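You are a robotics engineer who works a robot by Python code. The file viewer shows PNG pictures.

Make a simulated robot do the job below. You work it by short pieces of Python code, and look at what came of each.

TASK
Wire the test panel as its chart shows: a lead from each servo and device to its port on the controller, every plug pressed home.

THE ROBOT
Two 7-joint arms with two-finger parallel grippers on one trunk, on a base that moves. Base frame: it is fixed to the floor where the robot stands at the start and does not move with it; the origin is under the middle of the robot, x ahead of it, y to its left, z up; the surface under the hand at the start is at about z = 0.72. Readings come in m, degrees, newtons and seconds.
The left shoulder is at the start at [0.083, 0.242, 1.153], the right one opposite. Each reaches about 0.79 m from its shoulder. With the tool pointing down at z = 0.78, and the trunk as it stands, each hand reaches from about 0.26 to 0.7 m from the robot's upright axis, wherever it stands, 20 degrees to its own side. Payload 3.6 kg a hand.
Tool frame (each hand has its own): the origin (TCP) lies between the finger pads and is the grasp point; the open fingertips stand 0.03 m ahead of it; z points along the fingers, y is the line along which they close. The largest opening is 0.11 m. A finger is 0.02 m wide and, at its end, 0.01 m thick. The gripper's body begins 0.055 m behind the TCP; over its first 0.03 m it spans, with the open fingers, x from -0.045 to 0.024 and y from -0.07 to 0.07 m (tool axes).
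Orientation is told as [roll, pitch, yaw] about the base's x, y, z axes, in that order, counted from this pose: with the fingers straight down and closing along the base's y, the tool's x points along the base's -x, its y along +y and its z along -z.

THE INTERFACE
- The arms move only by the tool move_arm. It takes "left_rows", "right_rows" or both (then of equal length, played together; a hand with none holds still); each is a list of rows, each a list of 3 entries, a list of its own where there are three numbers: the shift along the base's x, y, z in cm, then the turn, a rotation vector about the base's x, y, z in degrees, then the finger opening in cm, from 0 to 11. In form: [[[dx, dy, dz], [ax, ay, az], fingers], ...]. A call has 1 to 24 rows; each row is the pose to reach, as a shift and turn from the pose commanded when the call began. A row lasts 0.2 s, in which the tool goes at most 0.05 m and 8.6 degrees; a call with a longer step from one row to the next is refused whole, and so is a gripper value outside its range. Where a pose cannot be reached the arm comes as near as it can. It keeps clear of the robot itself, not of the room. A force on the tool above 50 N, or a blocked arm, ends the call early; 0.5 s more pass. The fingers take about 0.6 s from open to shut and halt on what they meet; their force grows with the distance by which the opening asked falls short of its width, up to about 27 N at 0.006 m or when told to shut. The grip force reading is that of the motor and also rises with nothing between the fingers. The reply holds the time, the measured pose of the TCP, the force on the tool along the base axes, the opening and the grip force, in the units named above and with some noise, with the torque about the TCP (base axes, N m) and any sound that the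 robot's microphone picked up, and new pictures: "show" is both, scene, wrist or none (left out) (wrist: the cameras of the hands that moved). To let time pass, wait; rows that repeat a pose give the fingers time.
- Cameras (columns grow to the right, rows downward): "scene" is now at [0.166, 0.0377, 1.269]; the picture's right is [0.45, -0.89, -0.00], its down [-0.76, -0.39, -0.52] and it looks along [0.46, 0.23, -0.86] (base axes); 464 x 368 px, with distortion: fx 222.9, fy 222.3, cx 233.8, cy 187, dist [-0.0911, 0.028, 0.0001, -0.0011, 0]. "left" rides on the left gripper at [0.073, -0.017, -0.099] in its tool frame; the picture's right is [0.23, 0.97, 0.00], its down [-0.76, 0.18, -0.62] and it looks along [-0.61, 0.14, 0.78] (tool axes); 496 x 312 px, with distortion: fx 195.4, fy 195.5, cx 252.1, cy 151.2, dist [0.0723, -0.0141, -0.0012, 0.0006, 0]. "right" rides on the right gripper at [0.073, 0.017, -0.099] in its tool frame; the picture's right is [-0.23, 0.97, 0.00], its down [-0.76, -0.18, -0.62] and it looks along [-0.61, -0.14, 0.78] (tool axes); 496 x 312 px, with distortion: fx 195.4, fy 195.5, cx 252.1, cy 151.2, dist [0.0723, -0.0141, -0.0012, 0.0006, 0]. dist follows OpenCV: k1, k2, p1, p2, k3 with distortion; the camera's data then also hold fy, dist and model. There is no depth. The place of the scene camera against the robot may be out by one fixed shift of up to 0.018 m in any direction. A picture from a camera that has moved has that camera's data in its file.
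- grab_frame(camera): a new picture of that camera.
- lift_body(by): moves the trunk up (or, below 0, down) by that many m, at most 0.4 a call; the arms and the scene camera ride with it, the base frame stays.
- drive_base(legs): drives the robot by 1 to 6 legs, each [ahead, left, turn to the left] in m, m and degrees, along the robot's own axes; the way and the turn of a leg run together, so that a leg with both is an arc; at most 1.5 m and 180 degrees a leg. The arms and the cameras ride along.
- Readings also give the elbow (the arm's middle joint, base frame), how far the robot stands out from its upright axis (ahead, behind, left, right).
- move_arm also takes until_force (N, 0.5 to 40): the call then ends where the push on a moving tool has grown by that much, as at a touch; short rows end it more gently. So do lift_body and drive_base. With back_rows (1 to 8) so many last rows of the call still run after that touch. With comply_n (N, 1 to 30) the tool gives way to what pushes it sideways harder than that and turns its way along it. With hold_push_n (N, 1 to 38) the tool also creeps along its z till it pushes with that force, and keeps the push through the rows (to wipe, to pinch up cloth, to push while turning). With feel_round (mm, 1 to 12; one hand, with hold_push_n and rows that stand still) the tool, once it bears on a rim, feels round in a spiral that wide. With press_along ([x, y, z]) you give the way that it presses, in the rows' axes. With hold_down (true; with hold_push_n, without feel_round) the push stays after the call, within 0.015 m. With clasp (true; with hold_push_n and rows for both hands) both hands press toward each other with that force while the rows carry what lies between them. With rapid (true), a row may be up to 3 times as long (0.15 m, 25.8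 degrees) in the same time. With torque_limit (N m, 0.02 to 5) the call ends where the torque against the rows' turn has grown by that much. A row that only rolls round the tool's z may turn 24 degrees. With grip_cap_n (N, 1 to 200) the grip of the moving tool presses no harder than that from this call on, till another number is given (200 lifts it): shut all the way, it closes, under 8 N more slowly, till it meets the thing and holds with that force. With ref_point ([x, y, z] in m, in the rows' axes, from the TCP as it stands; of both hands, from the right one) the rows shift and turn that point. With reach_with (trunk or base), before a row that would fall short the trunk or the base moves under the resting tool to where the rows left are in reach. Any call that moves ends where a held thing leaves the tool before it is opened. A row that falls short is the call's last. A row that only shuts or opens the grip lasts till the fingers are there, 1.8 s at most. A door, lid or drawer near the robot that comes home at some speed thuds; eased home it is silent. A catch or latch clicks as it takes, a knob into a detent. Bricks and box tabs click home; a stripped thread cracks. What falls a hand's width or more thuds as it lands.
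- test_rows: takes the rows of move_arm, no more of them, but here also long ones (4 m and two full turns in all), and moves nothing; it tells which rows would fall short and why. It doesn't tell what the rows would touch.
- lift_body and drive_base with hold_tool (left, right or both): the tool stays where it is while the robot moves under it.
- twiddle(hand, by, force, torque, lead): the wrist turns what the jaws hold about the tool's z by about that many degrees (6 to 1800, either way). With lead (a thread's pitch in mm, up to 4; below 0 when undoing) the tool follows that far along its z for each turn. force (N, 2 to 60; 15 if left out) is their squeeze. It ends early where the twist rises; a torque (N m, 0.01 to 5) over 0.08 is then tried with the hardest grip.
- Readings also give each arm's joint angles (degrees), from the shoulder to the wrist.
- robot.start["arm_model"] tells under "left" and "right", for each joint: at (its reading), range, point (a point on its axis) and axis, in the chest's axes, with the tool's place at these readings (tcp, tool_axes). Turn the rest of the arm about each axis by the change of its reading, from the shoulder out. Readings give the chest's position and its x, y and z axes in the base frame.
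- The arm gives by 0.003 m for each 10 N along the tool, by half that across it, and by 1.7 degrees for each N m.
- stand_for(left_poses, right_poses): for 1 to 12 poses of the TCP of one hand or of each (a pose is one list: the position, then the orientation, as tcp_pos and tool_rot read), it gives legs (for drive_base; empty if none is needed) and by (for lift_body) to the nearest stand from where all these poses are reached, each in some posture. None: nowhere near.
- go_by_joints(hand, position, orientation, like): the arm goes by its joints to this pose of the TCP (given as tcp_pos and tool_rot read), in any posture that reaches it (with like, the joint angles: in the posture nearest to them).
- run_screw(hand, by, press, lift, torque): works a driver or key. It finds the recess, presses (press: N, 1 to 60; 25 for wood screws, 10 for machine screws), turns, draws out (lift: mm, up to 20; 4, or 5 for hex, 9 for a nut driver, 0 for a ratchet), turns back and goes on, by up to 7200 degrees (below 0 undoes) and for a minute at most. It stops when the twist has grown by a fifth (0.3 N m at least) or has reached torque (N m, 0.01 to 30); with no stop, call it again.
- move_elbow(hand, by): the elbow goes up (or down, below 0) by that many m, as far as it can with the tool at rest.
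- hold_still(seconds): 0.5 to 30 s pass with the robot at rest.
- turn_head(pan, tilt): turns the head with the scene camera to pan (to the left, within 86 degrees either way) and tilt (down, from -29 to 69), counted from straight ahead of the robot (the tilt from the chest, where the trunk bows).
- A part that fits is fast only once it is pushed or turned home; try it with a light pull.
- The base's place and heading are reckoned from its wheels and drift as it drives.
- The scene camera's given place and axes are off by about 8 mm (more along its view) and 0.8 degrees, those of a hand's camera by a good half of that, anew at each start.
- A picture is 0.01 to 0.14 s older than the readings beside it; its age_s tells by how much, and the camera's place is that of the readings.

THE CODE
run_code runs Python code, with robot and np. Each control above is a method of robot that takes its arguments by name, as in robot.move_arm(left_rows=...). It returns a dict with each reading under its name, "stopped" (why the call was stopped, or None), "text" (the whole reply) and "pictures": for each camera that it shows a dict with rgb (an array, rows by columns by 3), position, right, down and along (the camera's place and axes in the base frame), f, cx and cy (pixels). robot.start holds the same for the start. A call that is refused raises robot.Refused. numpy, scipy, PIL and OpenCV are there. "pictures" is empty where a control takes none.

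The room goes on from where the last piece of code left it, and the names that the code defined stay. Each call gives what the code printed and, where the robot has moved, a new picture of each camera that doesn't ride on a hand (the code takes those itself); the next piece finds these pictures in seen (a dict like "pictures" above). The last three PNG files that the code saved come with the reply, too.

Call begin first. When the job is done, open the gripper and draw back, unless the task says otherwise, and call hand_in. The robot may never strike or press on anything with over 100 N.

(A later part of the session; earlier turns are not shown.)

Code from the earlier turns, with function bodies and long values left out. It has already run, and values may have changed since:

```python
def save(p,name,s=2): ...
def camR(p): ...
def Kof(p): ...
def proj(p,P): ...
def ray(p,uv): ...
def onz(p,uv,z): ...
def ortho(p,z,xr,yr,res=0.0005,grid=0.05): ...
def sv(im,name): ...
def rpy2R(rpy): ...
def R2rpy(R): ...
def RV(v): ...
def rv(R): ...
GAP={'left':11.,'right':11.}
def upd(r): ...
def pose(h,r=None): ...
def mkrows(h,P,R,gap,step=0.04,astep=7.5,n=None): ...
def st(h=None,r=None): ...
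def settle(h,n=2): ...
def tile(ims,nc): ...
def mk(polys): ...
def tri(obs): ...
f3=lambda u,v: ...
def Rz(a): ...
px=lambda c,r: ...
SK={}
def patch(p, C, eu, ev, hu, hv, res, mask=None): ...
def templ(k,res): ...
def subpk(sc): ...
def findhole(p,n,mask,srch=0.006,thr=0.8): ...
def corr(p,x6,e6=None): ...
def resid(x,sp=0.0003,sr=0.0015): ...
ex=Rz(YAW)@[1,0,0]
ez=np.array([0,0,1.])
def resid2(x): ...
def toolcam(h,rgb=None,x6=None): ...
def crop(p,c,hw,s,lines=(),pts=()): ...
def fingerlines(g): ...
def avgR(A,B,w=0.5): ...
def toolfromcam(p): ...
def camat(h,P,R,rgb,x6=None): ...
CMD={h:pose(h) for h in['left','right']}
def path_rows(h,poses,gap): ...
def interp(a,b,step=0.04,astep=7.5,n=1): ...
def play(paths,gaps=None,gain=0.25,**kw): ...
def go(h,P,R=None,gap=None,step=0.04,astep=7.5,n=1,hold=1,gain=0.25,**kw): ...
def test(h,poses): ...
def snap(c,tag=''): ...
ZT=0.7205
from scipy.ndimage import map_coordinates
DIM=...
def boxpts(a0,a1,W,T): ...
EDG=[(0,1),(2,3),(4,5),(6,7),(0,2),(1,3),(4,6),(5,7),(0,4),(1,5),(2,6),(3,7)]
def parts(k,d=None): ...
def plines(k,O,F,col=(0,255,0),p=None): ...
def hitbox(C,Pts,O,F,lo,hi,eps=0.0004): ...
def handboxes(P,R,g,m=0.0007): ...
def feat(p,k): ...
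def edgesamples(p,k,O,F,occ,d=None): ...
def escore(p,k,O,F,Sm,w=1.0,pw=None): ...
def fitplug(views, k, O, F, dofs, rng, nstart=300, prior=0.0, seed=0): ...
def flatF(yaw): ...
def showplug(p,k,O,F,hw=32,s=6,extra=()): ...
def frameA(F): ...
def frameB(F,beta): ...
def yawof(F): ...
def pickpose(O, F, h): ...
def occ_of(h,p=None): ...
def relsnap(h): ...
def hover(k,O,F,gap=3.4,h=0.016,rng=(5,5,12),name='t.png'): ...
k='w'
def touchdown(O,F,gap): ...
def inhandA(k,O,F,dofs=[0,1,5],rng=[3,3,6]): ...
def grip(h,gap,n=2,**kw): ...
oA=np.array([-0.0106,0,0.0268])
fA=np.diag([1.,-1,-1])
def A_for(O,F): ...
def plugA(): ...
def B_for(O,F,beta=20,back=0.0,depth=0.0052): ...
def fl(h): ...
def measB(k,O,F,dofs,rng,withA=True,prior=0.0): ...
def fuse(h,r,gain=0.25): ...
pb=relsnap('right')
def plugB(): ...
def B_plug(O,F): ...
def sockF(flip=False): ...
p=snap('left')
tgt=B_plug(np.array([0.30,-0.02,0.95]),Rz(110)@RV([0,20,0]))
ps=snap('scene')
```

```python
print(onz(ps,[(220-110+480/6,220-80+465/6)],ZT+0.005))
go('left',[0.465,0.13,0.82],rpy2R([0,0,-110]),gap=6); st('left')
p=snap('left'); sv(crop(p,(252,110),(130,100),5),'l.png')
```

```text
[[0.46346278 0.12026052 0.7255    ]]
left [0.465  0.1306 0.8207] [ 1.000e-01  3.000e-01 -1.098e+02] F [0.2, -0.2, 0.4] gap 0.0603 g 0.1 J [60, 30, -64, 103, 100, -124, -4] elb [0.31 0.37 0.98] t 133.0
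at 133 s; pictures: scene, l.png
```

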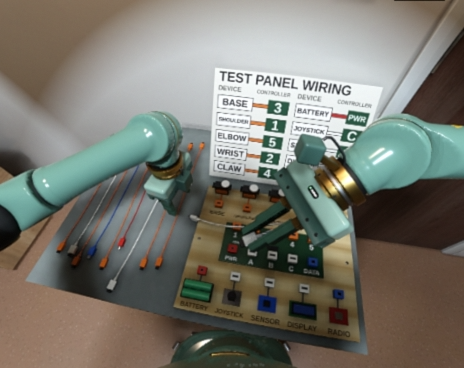

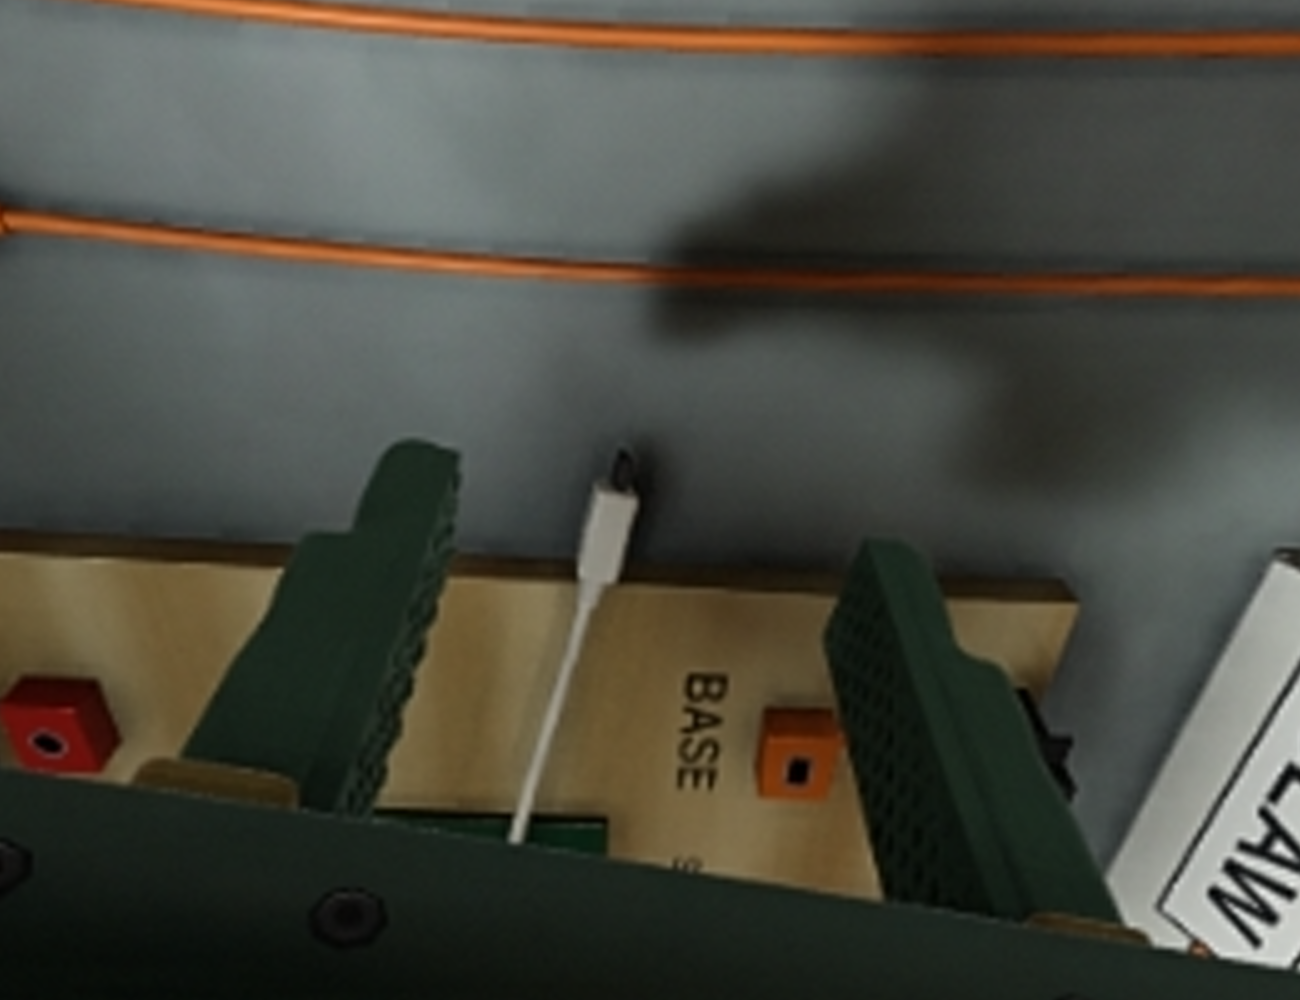

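```python
go('left',[0.465,0.17,0.85],rpy2R([0,0,-105]))
tgt=B_plug(np.array([0.43,-0.03,0.92]),Rz(80)@RV([0,20,0])); print(test('right',[tgt]))
go('right',*tgt,step=0.015,astep=4); st('right')
p=snap('left'); sv(crop(p,(252,110),(130,100),5),'l.png')
```

```text
every row is in reach
right [ 0.4262 -0.0604  0.9409] [  0.2  52.9 -99.9] F [-0.1, -0.1, -0.5] gap 0.0148 g 26.7 J [94, 52, -103, 125, -100, 29, -21] elb [ 0.3  -0.47  1.12] t 136.3
at 136 s; pictures: scene, l.png
```

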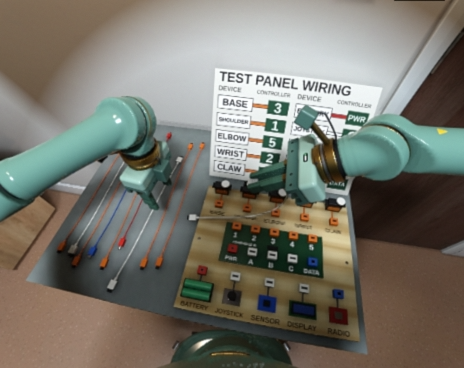

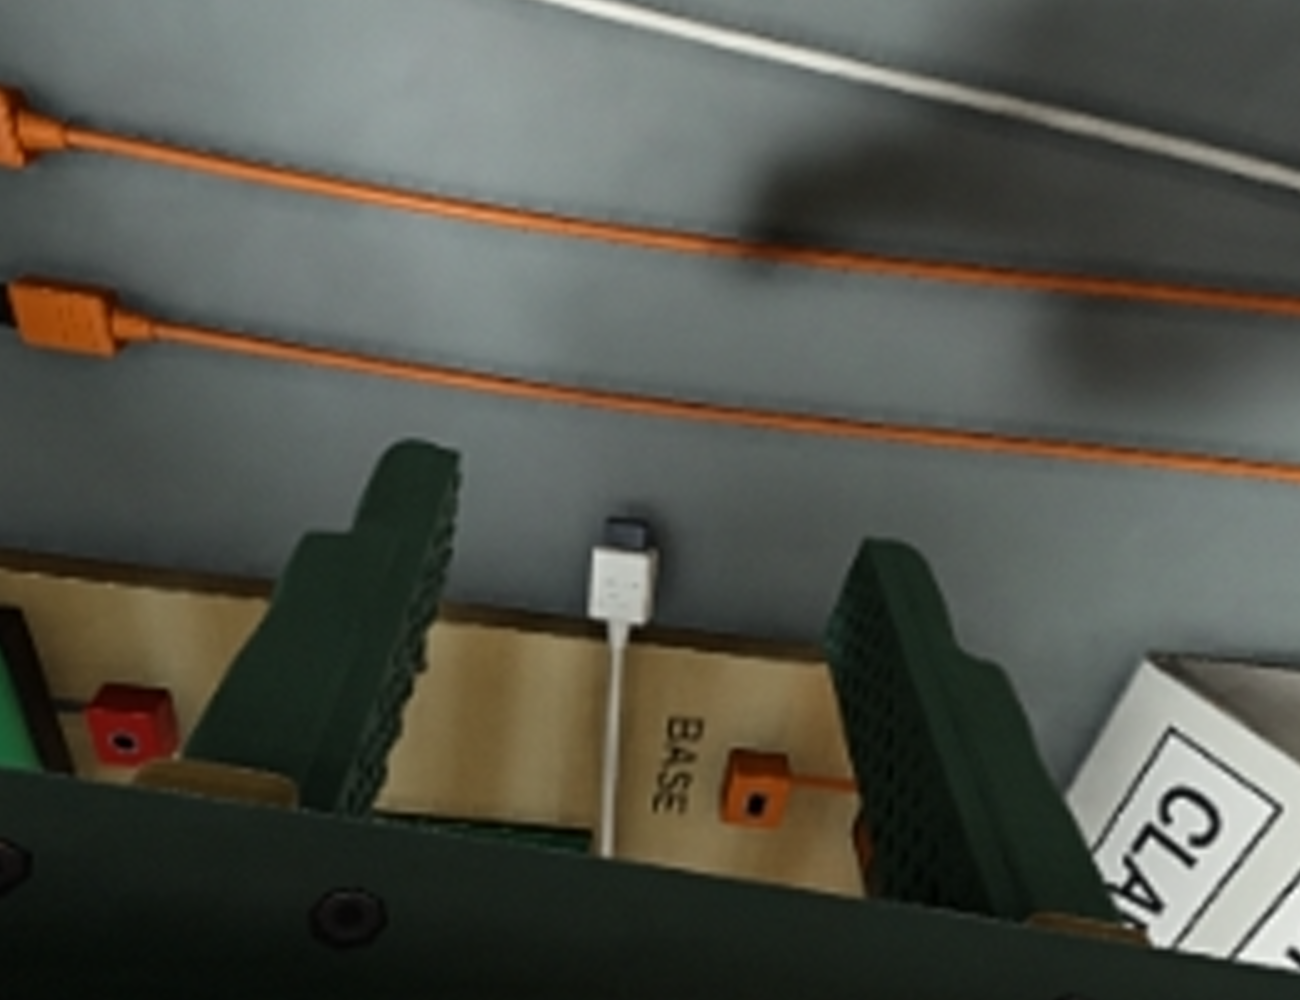

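```python
O=onz(p,[(122+622/5,10+548/5)],ZT+0.008)[0]; O[2]=ZT+0.004; F=flatF(88); print(O)
go('left',O+[0.0,0.03,0.075],rpy2R([0,0,-25]),gap=7,hold=2); v1=snap('left'); oc1=occ_of('left',v1); st('left')
go('left',*pickpose(O,F,0.03),gap=5,hold=2); v2=snap('left'); oc2=occ_of('left',v2); st('left')
O2,F2,s,v=fitplug([(v1,oc1),(v2,oc2)],k,O,F@RV([0,10,0]),[0,1,2,3,4,5],[4,4,3,10,12,10],nstart=800); print(O2,F2[:,0],F2[:,1],s,v)
sv(np.hstack([showplug(q,k,O2,F2,40,7) for q in(v1,v2)]),'t.png')
```

```text
[0.45395752 0.11701442 0.7245    ]
left [0.4521 0.1472 0.7995] [  0.    0.1 -24.9] F [-0.6, 0.1, 0.2] gap 0.0704 g 0.0 J [61, 34, -70, 104, 96, -115, 76] elb [0.3  0.39 0.99] t 138.9 
left [0.4535 0.1282 0.7798] [  0.    0.  -92.1] F [-0.2, -0.1, -0.6] gap 0.0504 g 0.1 J [58, 30, -69, 101, 92, -115, 9] elb [0.3  0.38 0.97] t 141.6 
[0.45465865 0.11384491 0.72557959] [ 0.18011692  0.86380472 -0.47053087] [-0.94473029  0.01869645 -0.32731502] 0.4920406937599182 [ -2.78731084   0.3875709    3.01646763 -18.34329008  19.53524929
  -5.73460019]
at 142 s; pictures: scene, t.png
```

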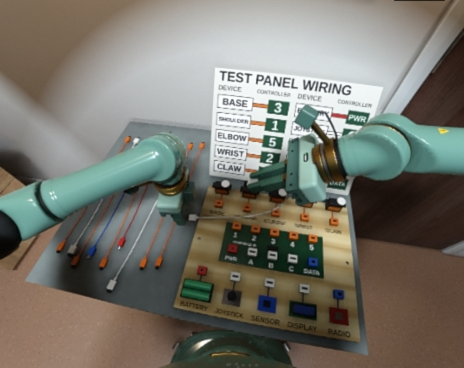

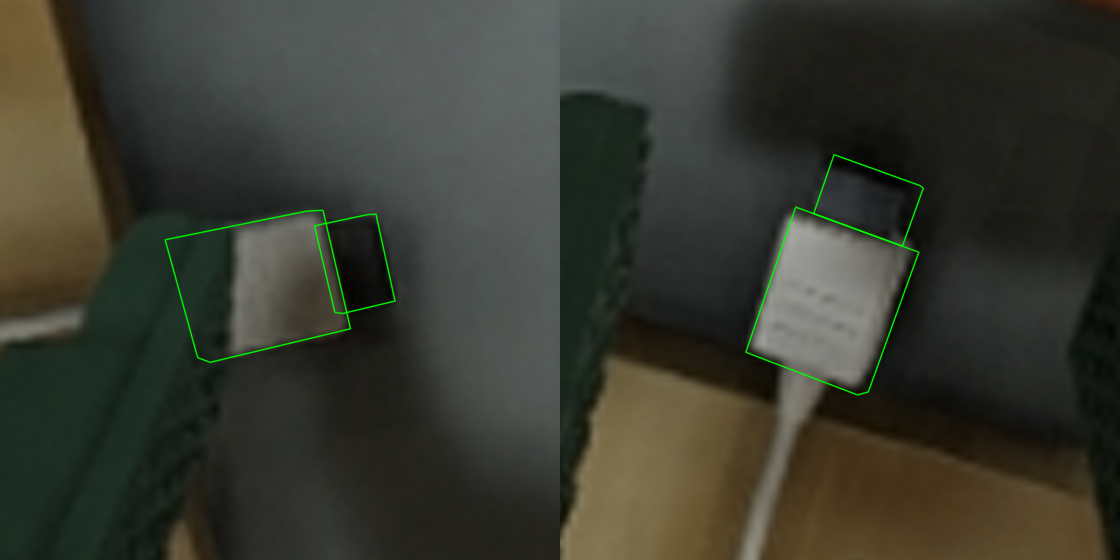

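```python
go('left',[0.45,0.11,0.82],rpy2R([0,0,-100]),gap=8)
tgt=B_plug(np.array([0.42,-0.09,0.90]),Rz(80)@RV([0,20,0])); print(test('right',[tgt]))
go('right',*tgt,step=0.006,astep=4); st('right')
p=snap('left'); sv(crop(p,(252,110),(130,100),5),'l.png')
```

```text
every row is in reach
right [ 0.4153 -0.1196  0.9222] [  0.1  53.  -99.9] F [0.0, 0.5, -0.6] gap 0.0148 g 27.2 J [89, 63, -102, 125, -86, 31, -43] elb [ 0.24 -0.51  1.12] t 145.1
at 145 s; pictures: scene, l.png
```

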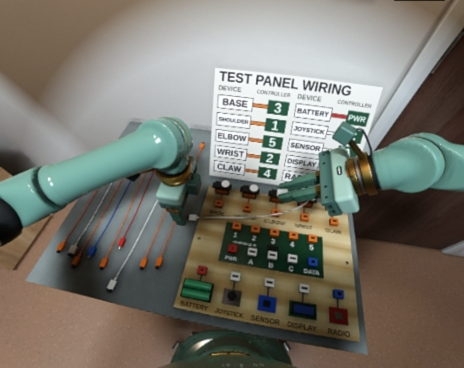

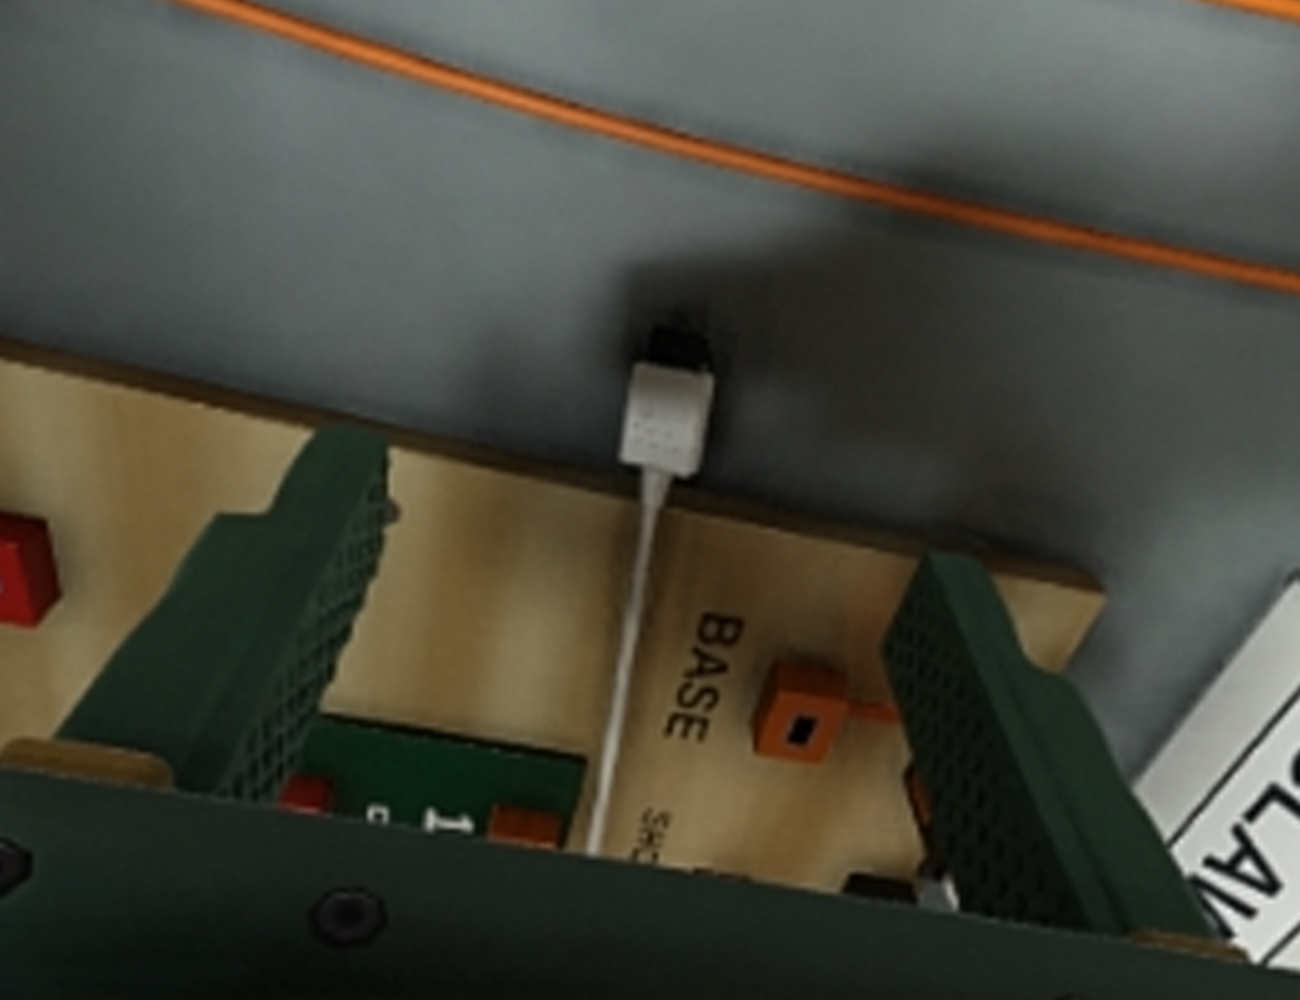

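```python
go('left',[0.45,0.08,0.82],rpy2R([0,0,-100]),gap=8)
tgt=B_plug(np.array([0.41,-0.15,0.91]),Rz(80)@RV([0,20,0])); print(test('right',[tgt]))
go('right',*tgt,step=0.005,astep=4,until_force=3); st('right')
p=snap('left'); sv(crop(p,(252,110),(130,100),5),'l.png')
```

```text
every row is in reach
right [ 0.4036 -0.1802  0.9317] [  0.1  53.  -99.8] F [-0.1, 0.5, -0.2] gap 0.0148 g 26.7 J [87, 75, -97, 126, -74, 38, -63] elb [ 0.19 -0.54  1.12] t 149.1
at 149 s; pictures: scene, l.png
```

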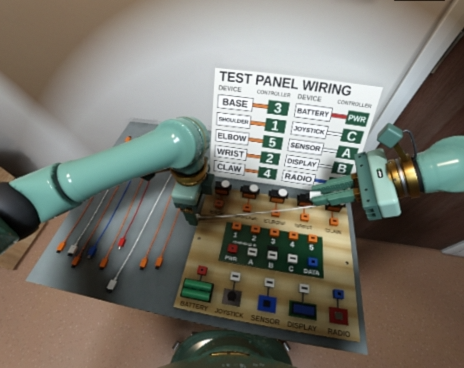

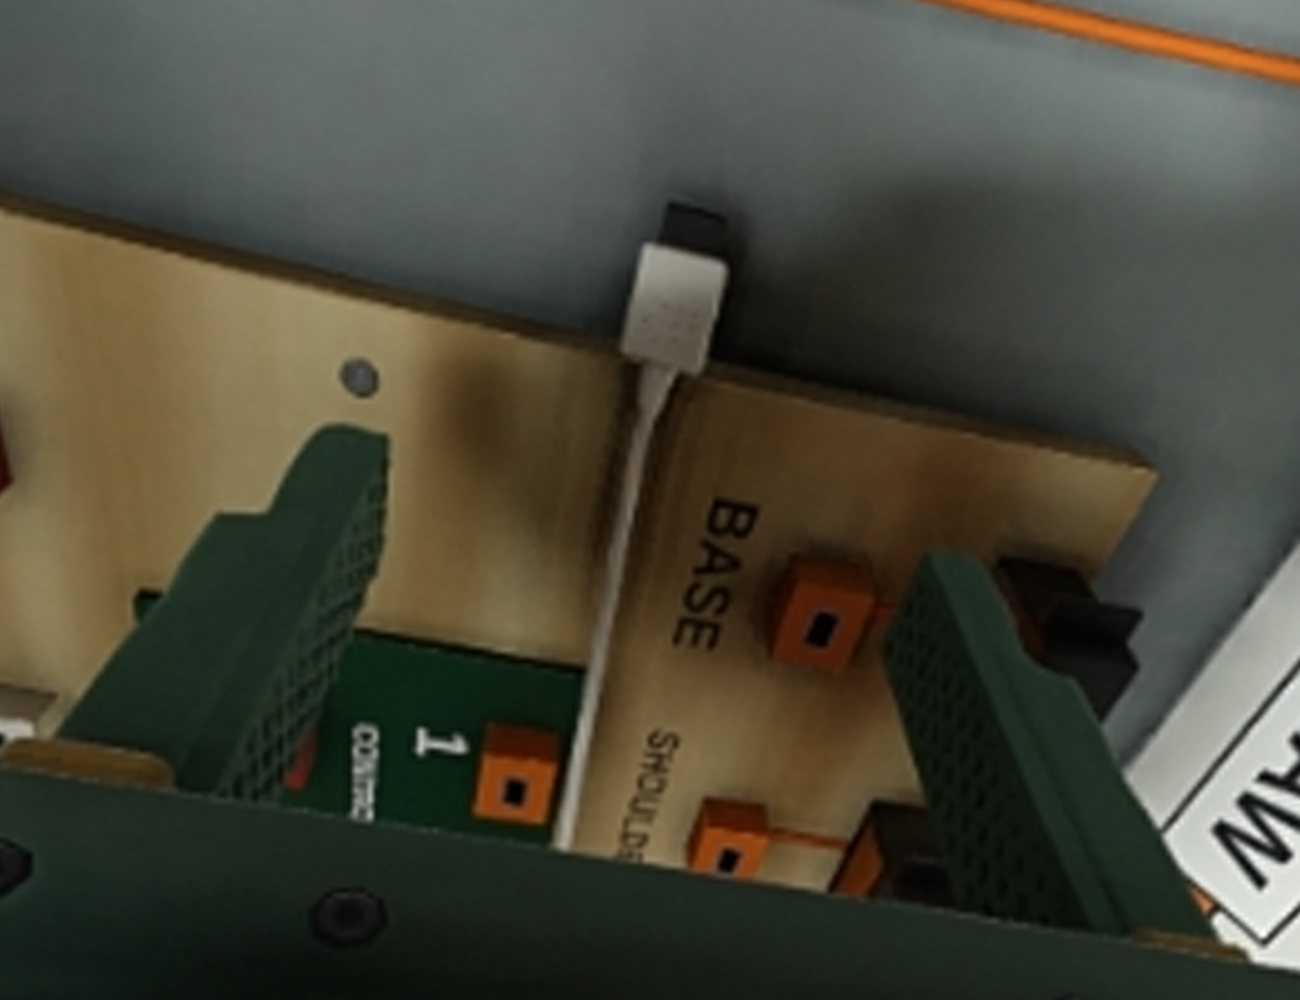

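```python
go('left',[0.445,0.05,0.82],rpy2R([0,0,-100]),gap=8)
tgt=B_plug(np.array([0.40,-0.19,0.94]),Rz(80)@RV([0,20,0])); print(test('right',[tgt]))
go('right',*tgt,step=0.005,astep=4,until_force=3); st('right')
p=snap('left'); sv(crop(p,(252,110),(130,100),5),'l.png')
```

```text
every row is in reach
right [ 0.3957 -0.2206  0.9597] [  0.1  53.  -99.9] F [0.0, -0.3, 0.2] gap 0.0148 g 27.3 J [88, 83, -94, 127, -68, 47, -72] elb [ 0.15 -0.55  1.14] t 152.8
at 153 s; pictures: scene, l.png
```

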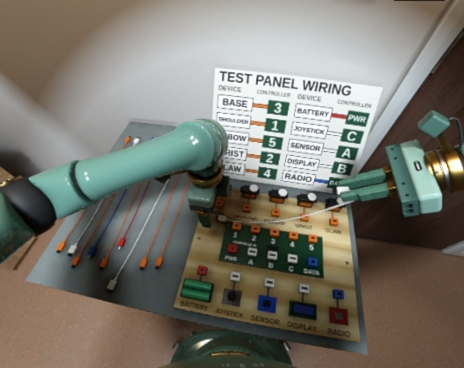

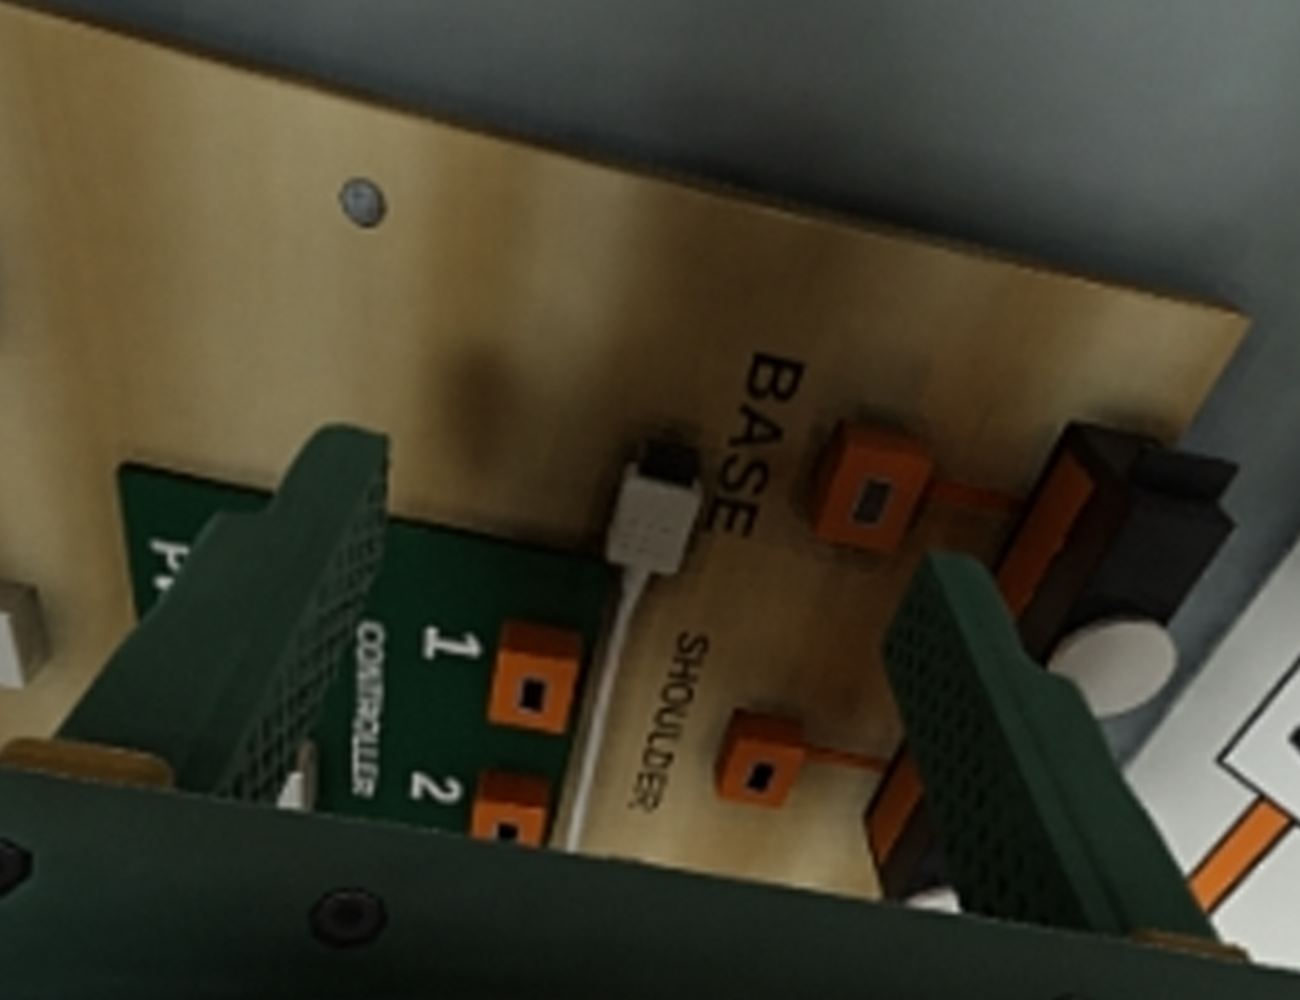

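```python
ZS=0.7325
def pickpose(O,F,h):
    R=frameA(flatF(yawof(F))); P=O+flatF(yawof(F))[:,0]*0.0110; P[2]=ZS+0.03+h; return P,R
O=onz(p,[(122+665/5,10+483/5)],ZS+0.008)[0]; O[2]=ZS+0.004; F=flatF(80); print(O)
go('left',*pickpose(O,F,0.04),gap=3.4)
O,F=hover(k,O,F,h=0.02); st('left')
```

```text
[0.44805901 0.03625599 0.7365    ]
plug [0.4479 0.0319 0.7365] 76.4 score 0.53 shift [-4.3 -0.1 -3.6]
left [0.4488 0.0475 0.7835] [   0.    -0.1 -100. ] F [0.0, -0.4, -0.5] gap 0.0338 g 0.0 J [60, 17, -72, 94, 92, -118, 8] elb [0.32 0.31 0.96] t 154.2
at 154 s; pictures: scene, t.png
```

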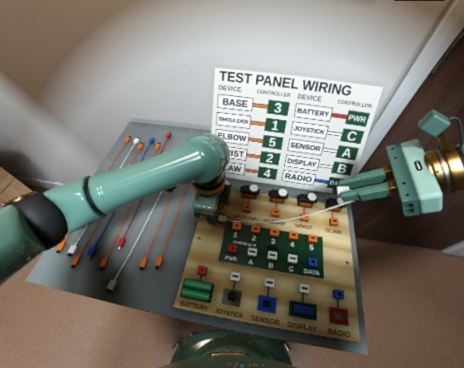

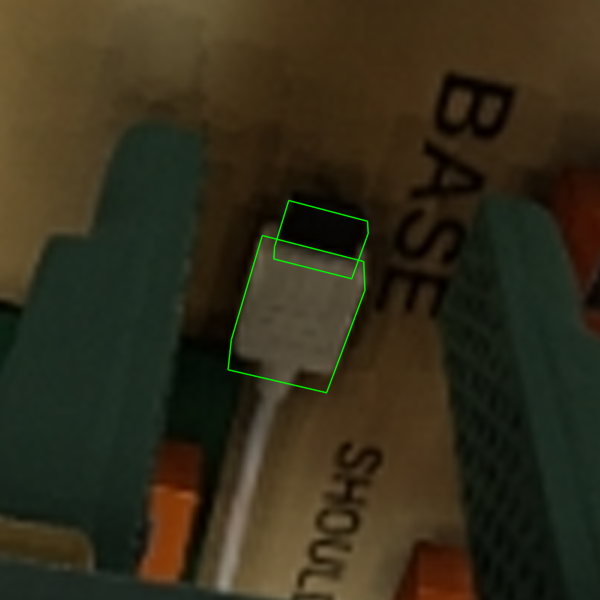

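```python
def edgesamples(p,k,O,F,occ,d=None):
    d=d or DIM[k]; out=[]; Bs=parts(k,d); C=(p['position']-O)@F
    for ip,B in enumerate(Bs):
        uv=proj(p,O+B@F.T); cen=uv.mean(0); lo,hi=B[0],B[7]
        for i,j in EDG:
            ax=[a for a in range(3) if B[i][a]==B[j][a]]
            nv=sum((C[a]>hi[a]) if B[i][a]==hi[a] else (C[a]<lo[a]) for a in ax)
            if nv==0 or (nv==2 and ip==1): continue
            e=uv[j]-uv[i]; Ln=np.linalg.norm(e)
            if Ln<1.5: continue
            nrm=np.array([e[1],-e[0]])/Ln
            if nrm@(uv[i]-cen)<0: nrm=-nrm
            m=max(2,int(Ln)); t=0.1+0.8*(np.arange(m)+.5)/m
            Q=B[i]+t[:,None]*(B[j]-B[i]); W=O+Q@F.T; ok=np.ones(m,bool)
            for b in occ: ok&=~hitbox(p['position'],W,*b)
            ob=Bs[1-ip]; ok&=~hitbox(p['position'],W,O,F,ob[0],ob[7],0.0003)
            if ip==0: ok&=~hitbox(p['position'],W,O,F,[-d['L']-0.008,-0.0026,-0.0026],[-d['L'],0.0026,0.0026],-0.03 if nv==1 else 0.0003)
            wt=2.0 if (0 in ax) else 1.0
            out+=[(ip if nv==1 else 2,*q,*nrm,wt) for q in Q[ok]]
    return np.array(out).reshape(-1,7)
def escore(p,k,O,F,Sm,w=1.0,pw=None):
    if len(Sm)==0: return 0.
    uv=proj(p,O+Sm[:,1:4]@F.T); nr=Sm[:,4:6]; fb,fp=feat(p,k); tot=0; ws=0
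    if pw is None: pw=0.6 if k in'ow' else 0.3
    for ip,f,wt in((0,fb,1),(1,fp,pw),(2,fp,0.6)):
        s=Sm[:,0]==ip
        if not s.any(): continue
        a=uv[s]-nr[s]*w; b=uv[s]+nr[s]*w
        dd=map_coordinates(f,a.T[::-1],order=1,mode='nearest')-map_coordinates(f,b.T[::-1],order=1,mode='nearest')
        if ip==2 or (ip==1 and k in'rb'): dd=np.abs(dd)
        tot+=wt*(np.tanh(dd/0.6)*Sm[s,6]).sum(); ws+=wt*Sm[s,6].sum()
    return tot/ws
def plines(k,O,F,col=(0,255,0),p=None):
    out=[]; C=(p['position']-O)@F
    for B in parts(k):
        lo,hi=B[0],B[7]
        for i,j in EDG:
            nv=sum((C[a]>hi[a]) if B[i][a]==hi[a] else (C[a]<lo[a]) for a in range(3) if B[i][a]==B[j][a])
            if nv: out.append(([O+F@B[i],O+F@B[j]],col))
    return out
def showplug(p,k,O,F,hw=32,s=6,extra=(),gain=None):
    q=dict(p); c=proj(p,O-F[:,0]*0.007)[0]; im=np.asarray(p['rgb']).astype(np.float32)
    roi=im[max(0,int(c[1]-hw)):max(1,int(c[1]+hw)),max(0,int(c[0]-hw)):max(1,int(c[0]+hw))]
    g=float(np.clip(230/np.percentile(roi,99.5),1,3)) if roi.size else 1
    q['rgb']=np.clip(im*g,0,255)
    return crop(q,c,hw,s,plines(k,O,F,p=p)+list(extra))
O,F=hover(k,O+F[:,0]*0.002,F,h=0.016,rng=(4,3,8))
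```

```text
plug [0.4488 0.0355 0.7365] 76.9 score 0.71 shift [ 1.7 -0.1  0.5]
at 155 s; pictures: scene, t.png
```

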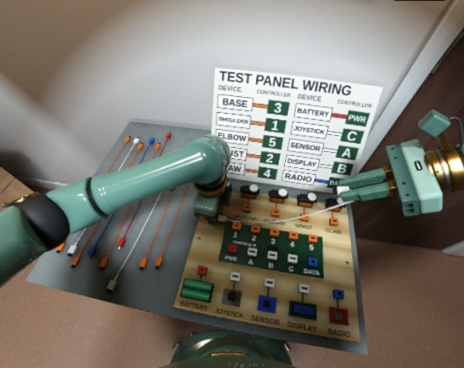

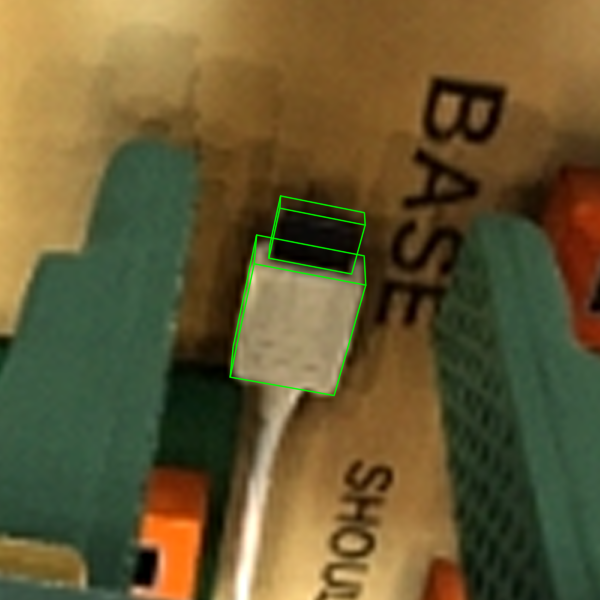

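```python
def touchdown(O,F,gap):
    go('left',*pickpose(O,F,0.005),gap=gap,hold=1,gain=0); c=CMD['left'][0].copy(); R=CMD['left'][1]
    P,_=pickpose(O,F,-0.005)
    r=go('left',P,step=0.001,hold=0,until_force=2.2,gain=0); zt=r['left_tcp_pos'][2]-0.03
    print('touch at',round(zt,4),r['left_ft_force'])
    if not r['stopped'] or abs(zt-ZS)>0.003: print('odd touch'); return False
    c[2]=ZS+0.03-0.0004; CMD['left']=(c,R)
    go('left',c+[0,0,0.0014],gain=0,hold=1); return True
def pickA(k,O,F,gap=None,close=True):
    gap=gap or DIM[k]['pw']*100+1.2
    if not touchdown(O,F,gap): return None
    ims=[]
    for i in range(3):
        O,F,im=inhandA(k,O,F,rng=[2.5,2.5,5]); ims.append(im)
        P,R=CMD['left']; o=R.T@(O-P)
        if abs(o[0]+0.011)<0.0006 and abs(o[1])<0.0012: break
        if np.linalg.norm(o[:2]+[0.011,0])>0.005: print('far off'); sv(np.hstack(ims),'t.png'); return None
        if i<2: go('left',*pickpose(O,F,0.001),gain=0,hold=2)
    global oA,fA
    oA=np.array([o[0],0,0.029-DIM[k]['T']/2]); fA=np.diag([1.,-1,-1])
    if close:
        r=grip('left',0,3); p=relsnap('left'); ims.append(showplug(p,k,*plugA(),45,5))
    sv(tile(ims,len(ims)),'t.png'); return O,F
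pickA(k,O,F)
```

```text
STOPPED stopped in row 8 (left hand): the force on the tool changed by as much as was asked; the commanded pose now lies on the row's line, as far along as the tool got
touch at 0.7309 [-0.9, 0.2, 1.5]
score 0.63 shift [-0.4  0.6  0.5] in tool [-11.4  -0.7  27. ] [-0.   0.   0.5]
left [0.4503 0.045  0.763 ] [-1.00e-01  0.00e+00 -1.03e+02] F [0.3, 0.3, -0.4] gap 0.0106 g 26.8 J [58, 16, -72, 91, 88, -115, 2] elb [0.32 0.3  0.96] t 159.1
at 159 s; pictures: scene, t.png
```

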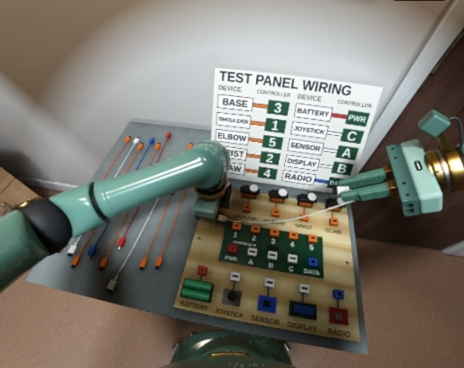

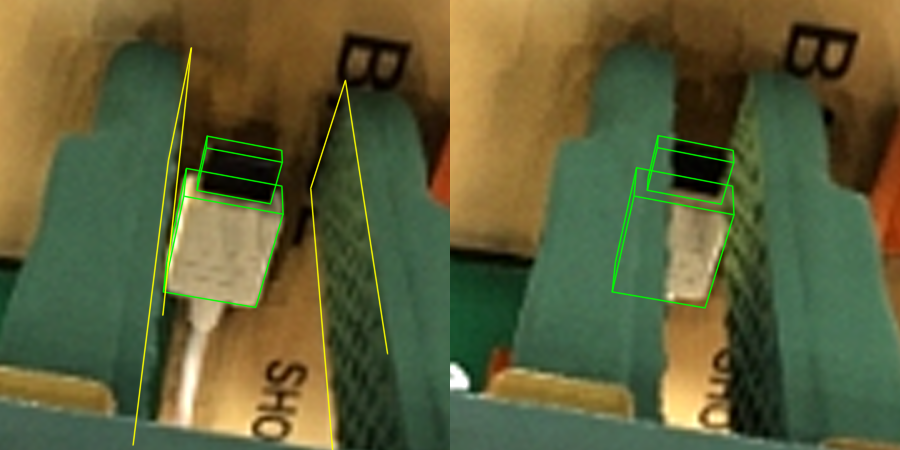

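```python
def both(L,Rr,step=0.02,astep=6,hold=1,**kw):
    n=max(len(interp(CMD['left'],L,step,astep)),len(interp(CMD['right'],Rr,step,astep)))
    pl=interp(CMD['left'],L,step,astep,n); pr=interp(CMD['right'],Rr,step,astep,n)
    return play({'left':pl+[pl[-1]]*hold,'right':pr+[pr[-1]]*hold},**kw)
def test2(Ls,Rs):
    return robot.test_rows(left_rows=path_rows('left',Ls,GAP['left']),right_rows=path_rows('right',Rs,GAP['right']))['text']
P,R=CMD['left']; go('left',P+[0,-0.01,0.10],step=0.02)
n='DISPLAY'; Fs=sockF(True)
L1=A_for(np.array([0.34,0.03,0.87]),Rz(90)@RV([0,10,0])); R1=B_plug(np.array([0.32,-0.17,0.88]),Rz(80)@RV([0,75,0]))
R2=B_plug(SK[n]+[0,0,0.06],Fs)
print(test2([L1,L1],[R1,R2]))
both(L1,R1); st()
go('right',*R2,step=0.02,astep=6); st('right')
p=snap('right'); sv(crop(p,(252,110),(130,100),5,plines(k,*plugB(),p=p),[SK[n]]),'r.png')
ps=snap('scene'); sv(crop(ps,(260,240),(150,120),4.5),'s.png')
```

```text
every row is in reach
left [0.3405 0.0458 0.8927] [ -0.2  -9.9 -89.9] F [0.7, -0.5, 0.4] gap 0.0106 g 27.0 J [70, 27, -75, 129, 108, -119, 45] elb [0.34 0.36 1.01] t 163.4 
right [ 0.3213 -0.1705  0.9161] [  0.1  -2.  -99.7] F [-0.4, 0.7, -0.2] gap 0.0148 g 26.9 J [104, 46, -105, 142, -128, 98, -15] elb [ 0.32 -0.45  1.16] t 163.4 
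right [ 0.2812 -0.1659  0.8397] [ -0.2 -17.1 170.4] F [-0.2, 0.5, 0.2] gap 0.0148 g 26.5 J [76, 49, -94, 134, -131, 101, 63] elb [ 0.29 -0.46  1.06] t 167.0
at 167 s; pictures: scene, r.png, s.png
```

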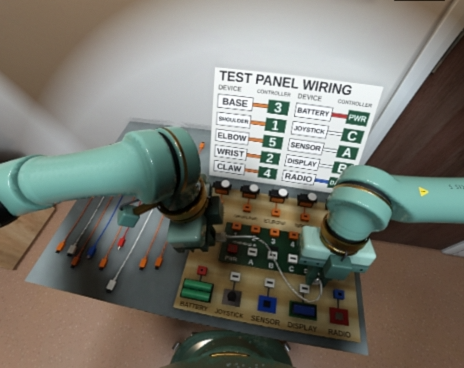

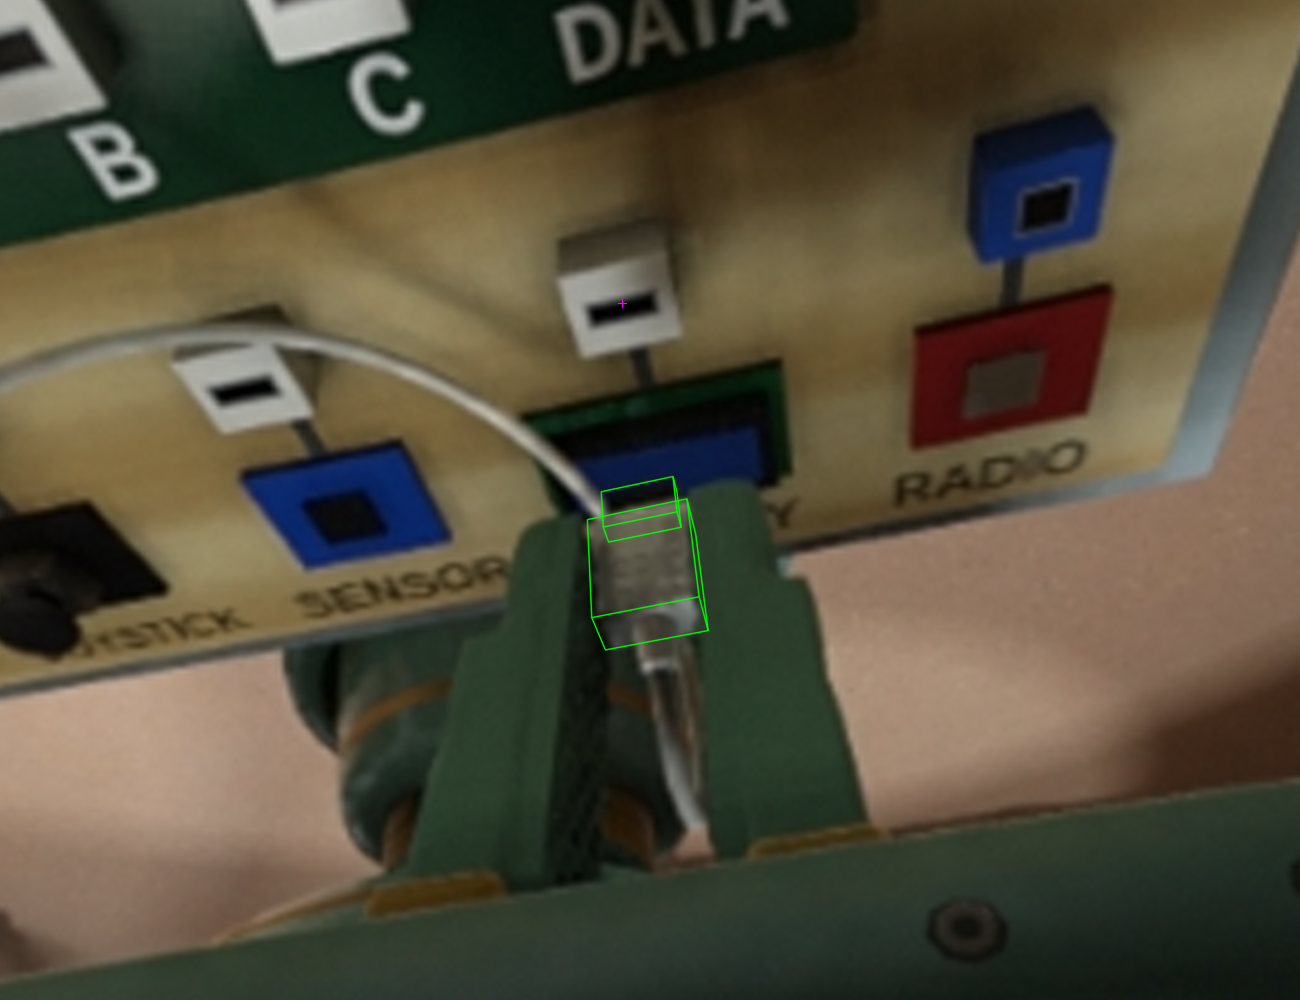

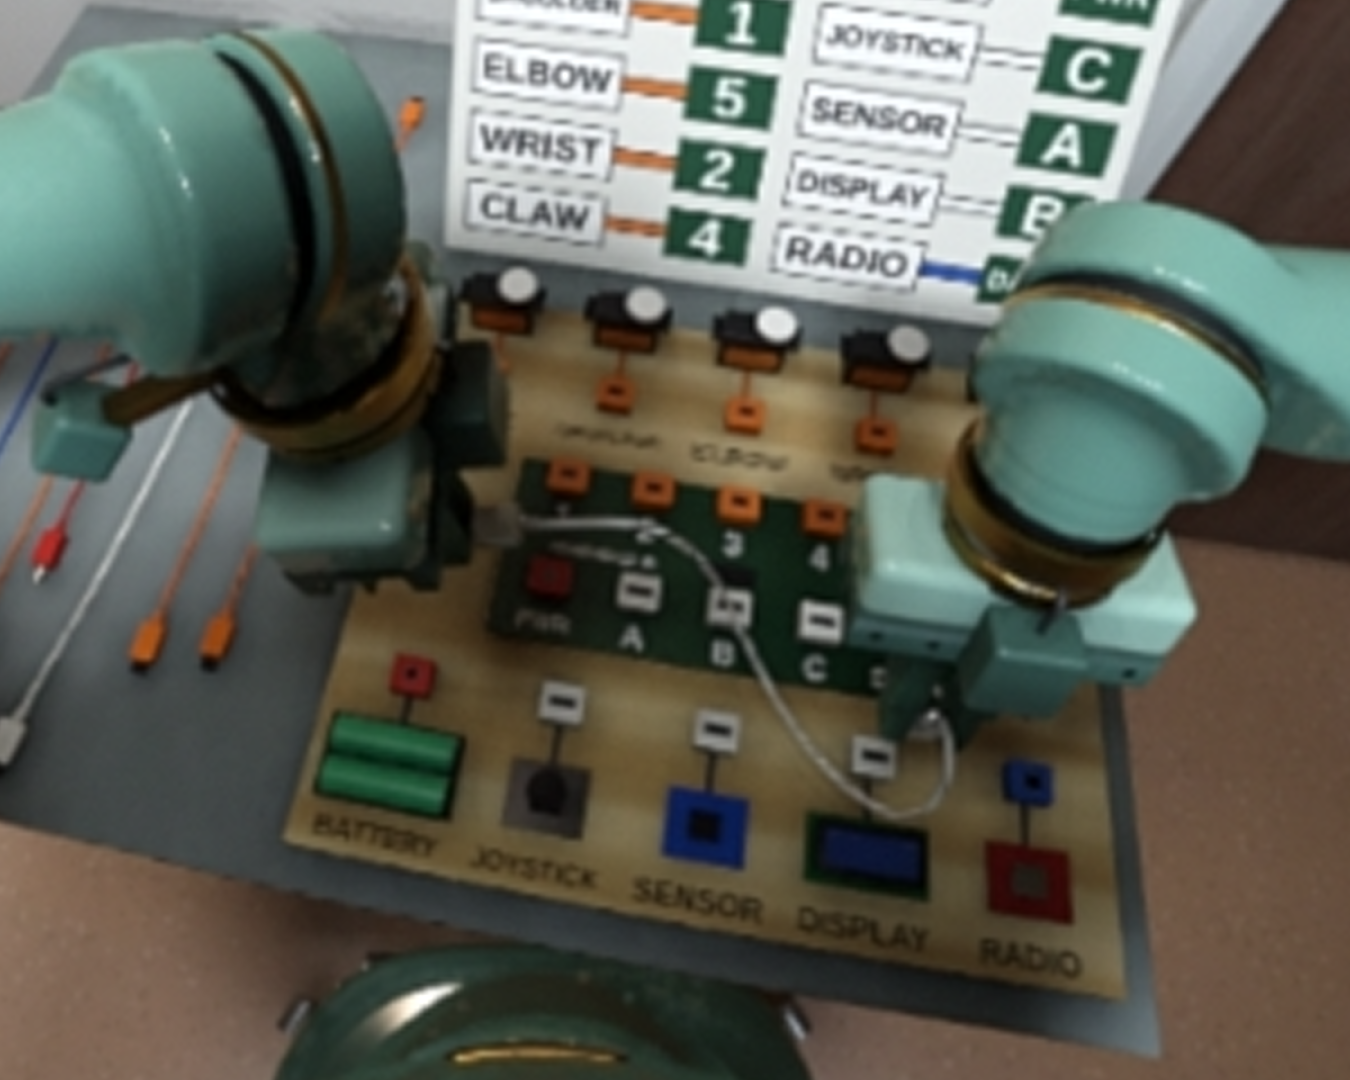

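```python
O,F=plugB()
O1,F1,im1=measB(k,O,F,[0,2,4],[2,2,10],withA=False,prior=0.003)
O2,F2,im2=measB(k,O,F,[0,2],[2,2],withA=False,prior=0.003)
pa=snap('left')
sv(np.hstack([im1,im2,showplug(pa,k,O,F,22.5,10)]),'t.png'); save(pa,'l.png',2)
p=relsnap('right'); sv(np.hstack([crop(dict(p,rgb=np.clip(p['rgb']*1.8,0,255)),(252,122),(25,25),14),crop(pb,(252,122),(25,25),14)]),'r.png')
```

```text
score 0.53 shift [-0.3  0.4  0.9] in tool [ 1.4  0.  36.4] [-0.   3.9  0. ]
score 0.52 shift [ 0.4 -0.4] in tool [ 0.9  0.  37.3] [-0.  3.  0.]
at 167 s; pictures: t.png, l.png, r.png
```

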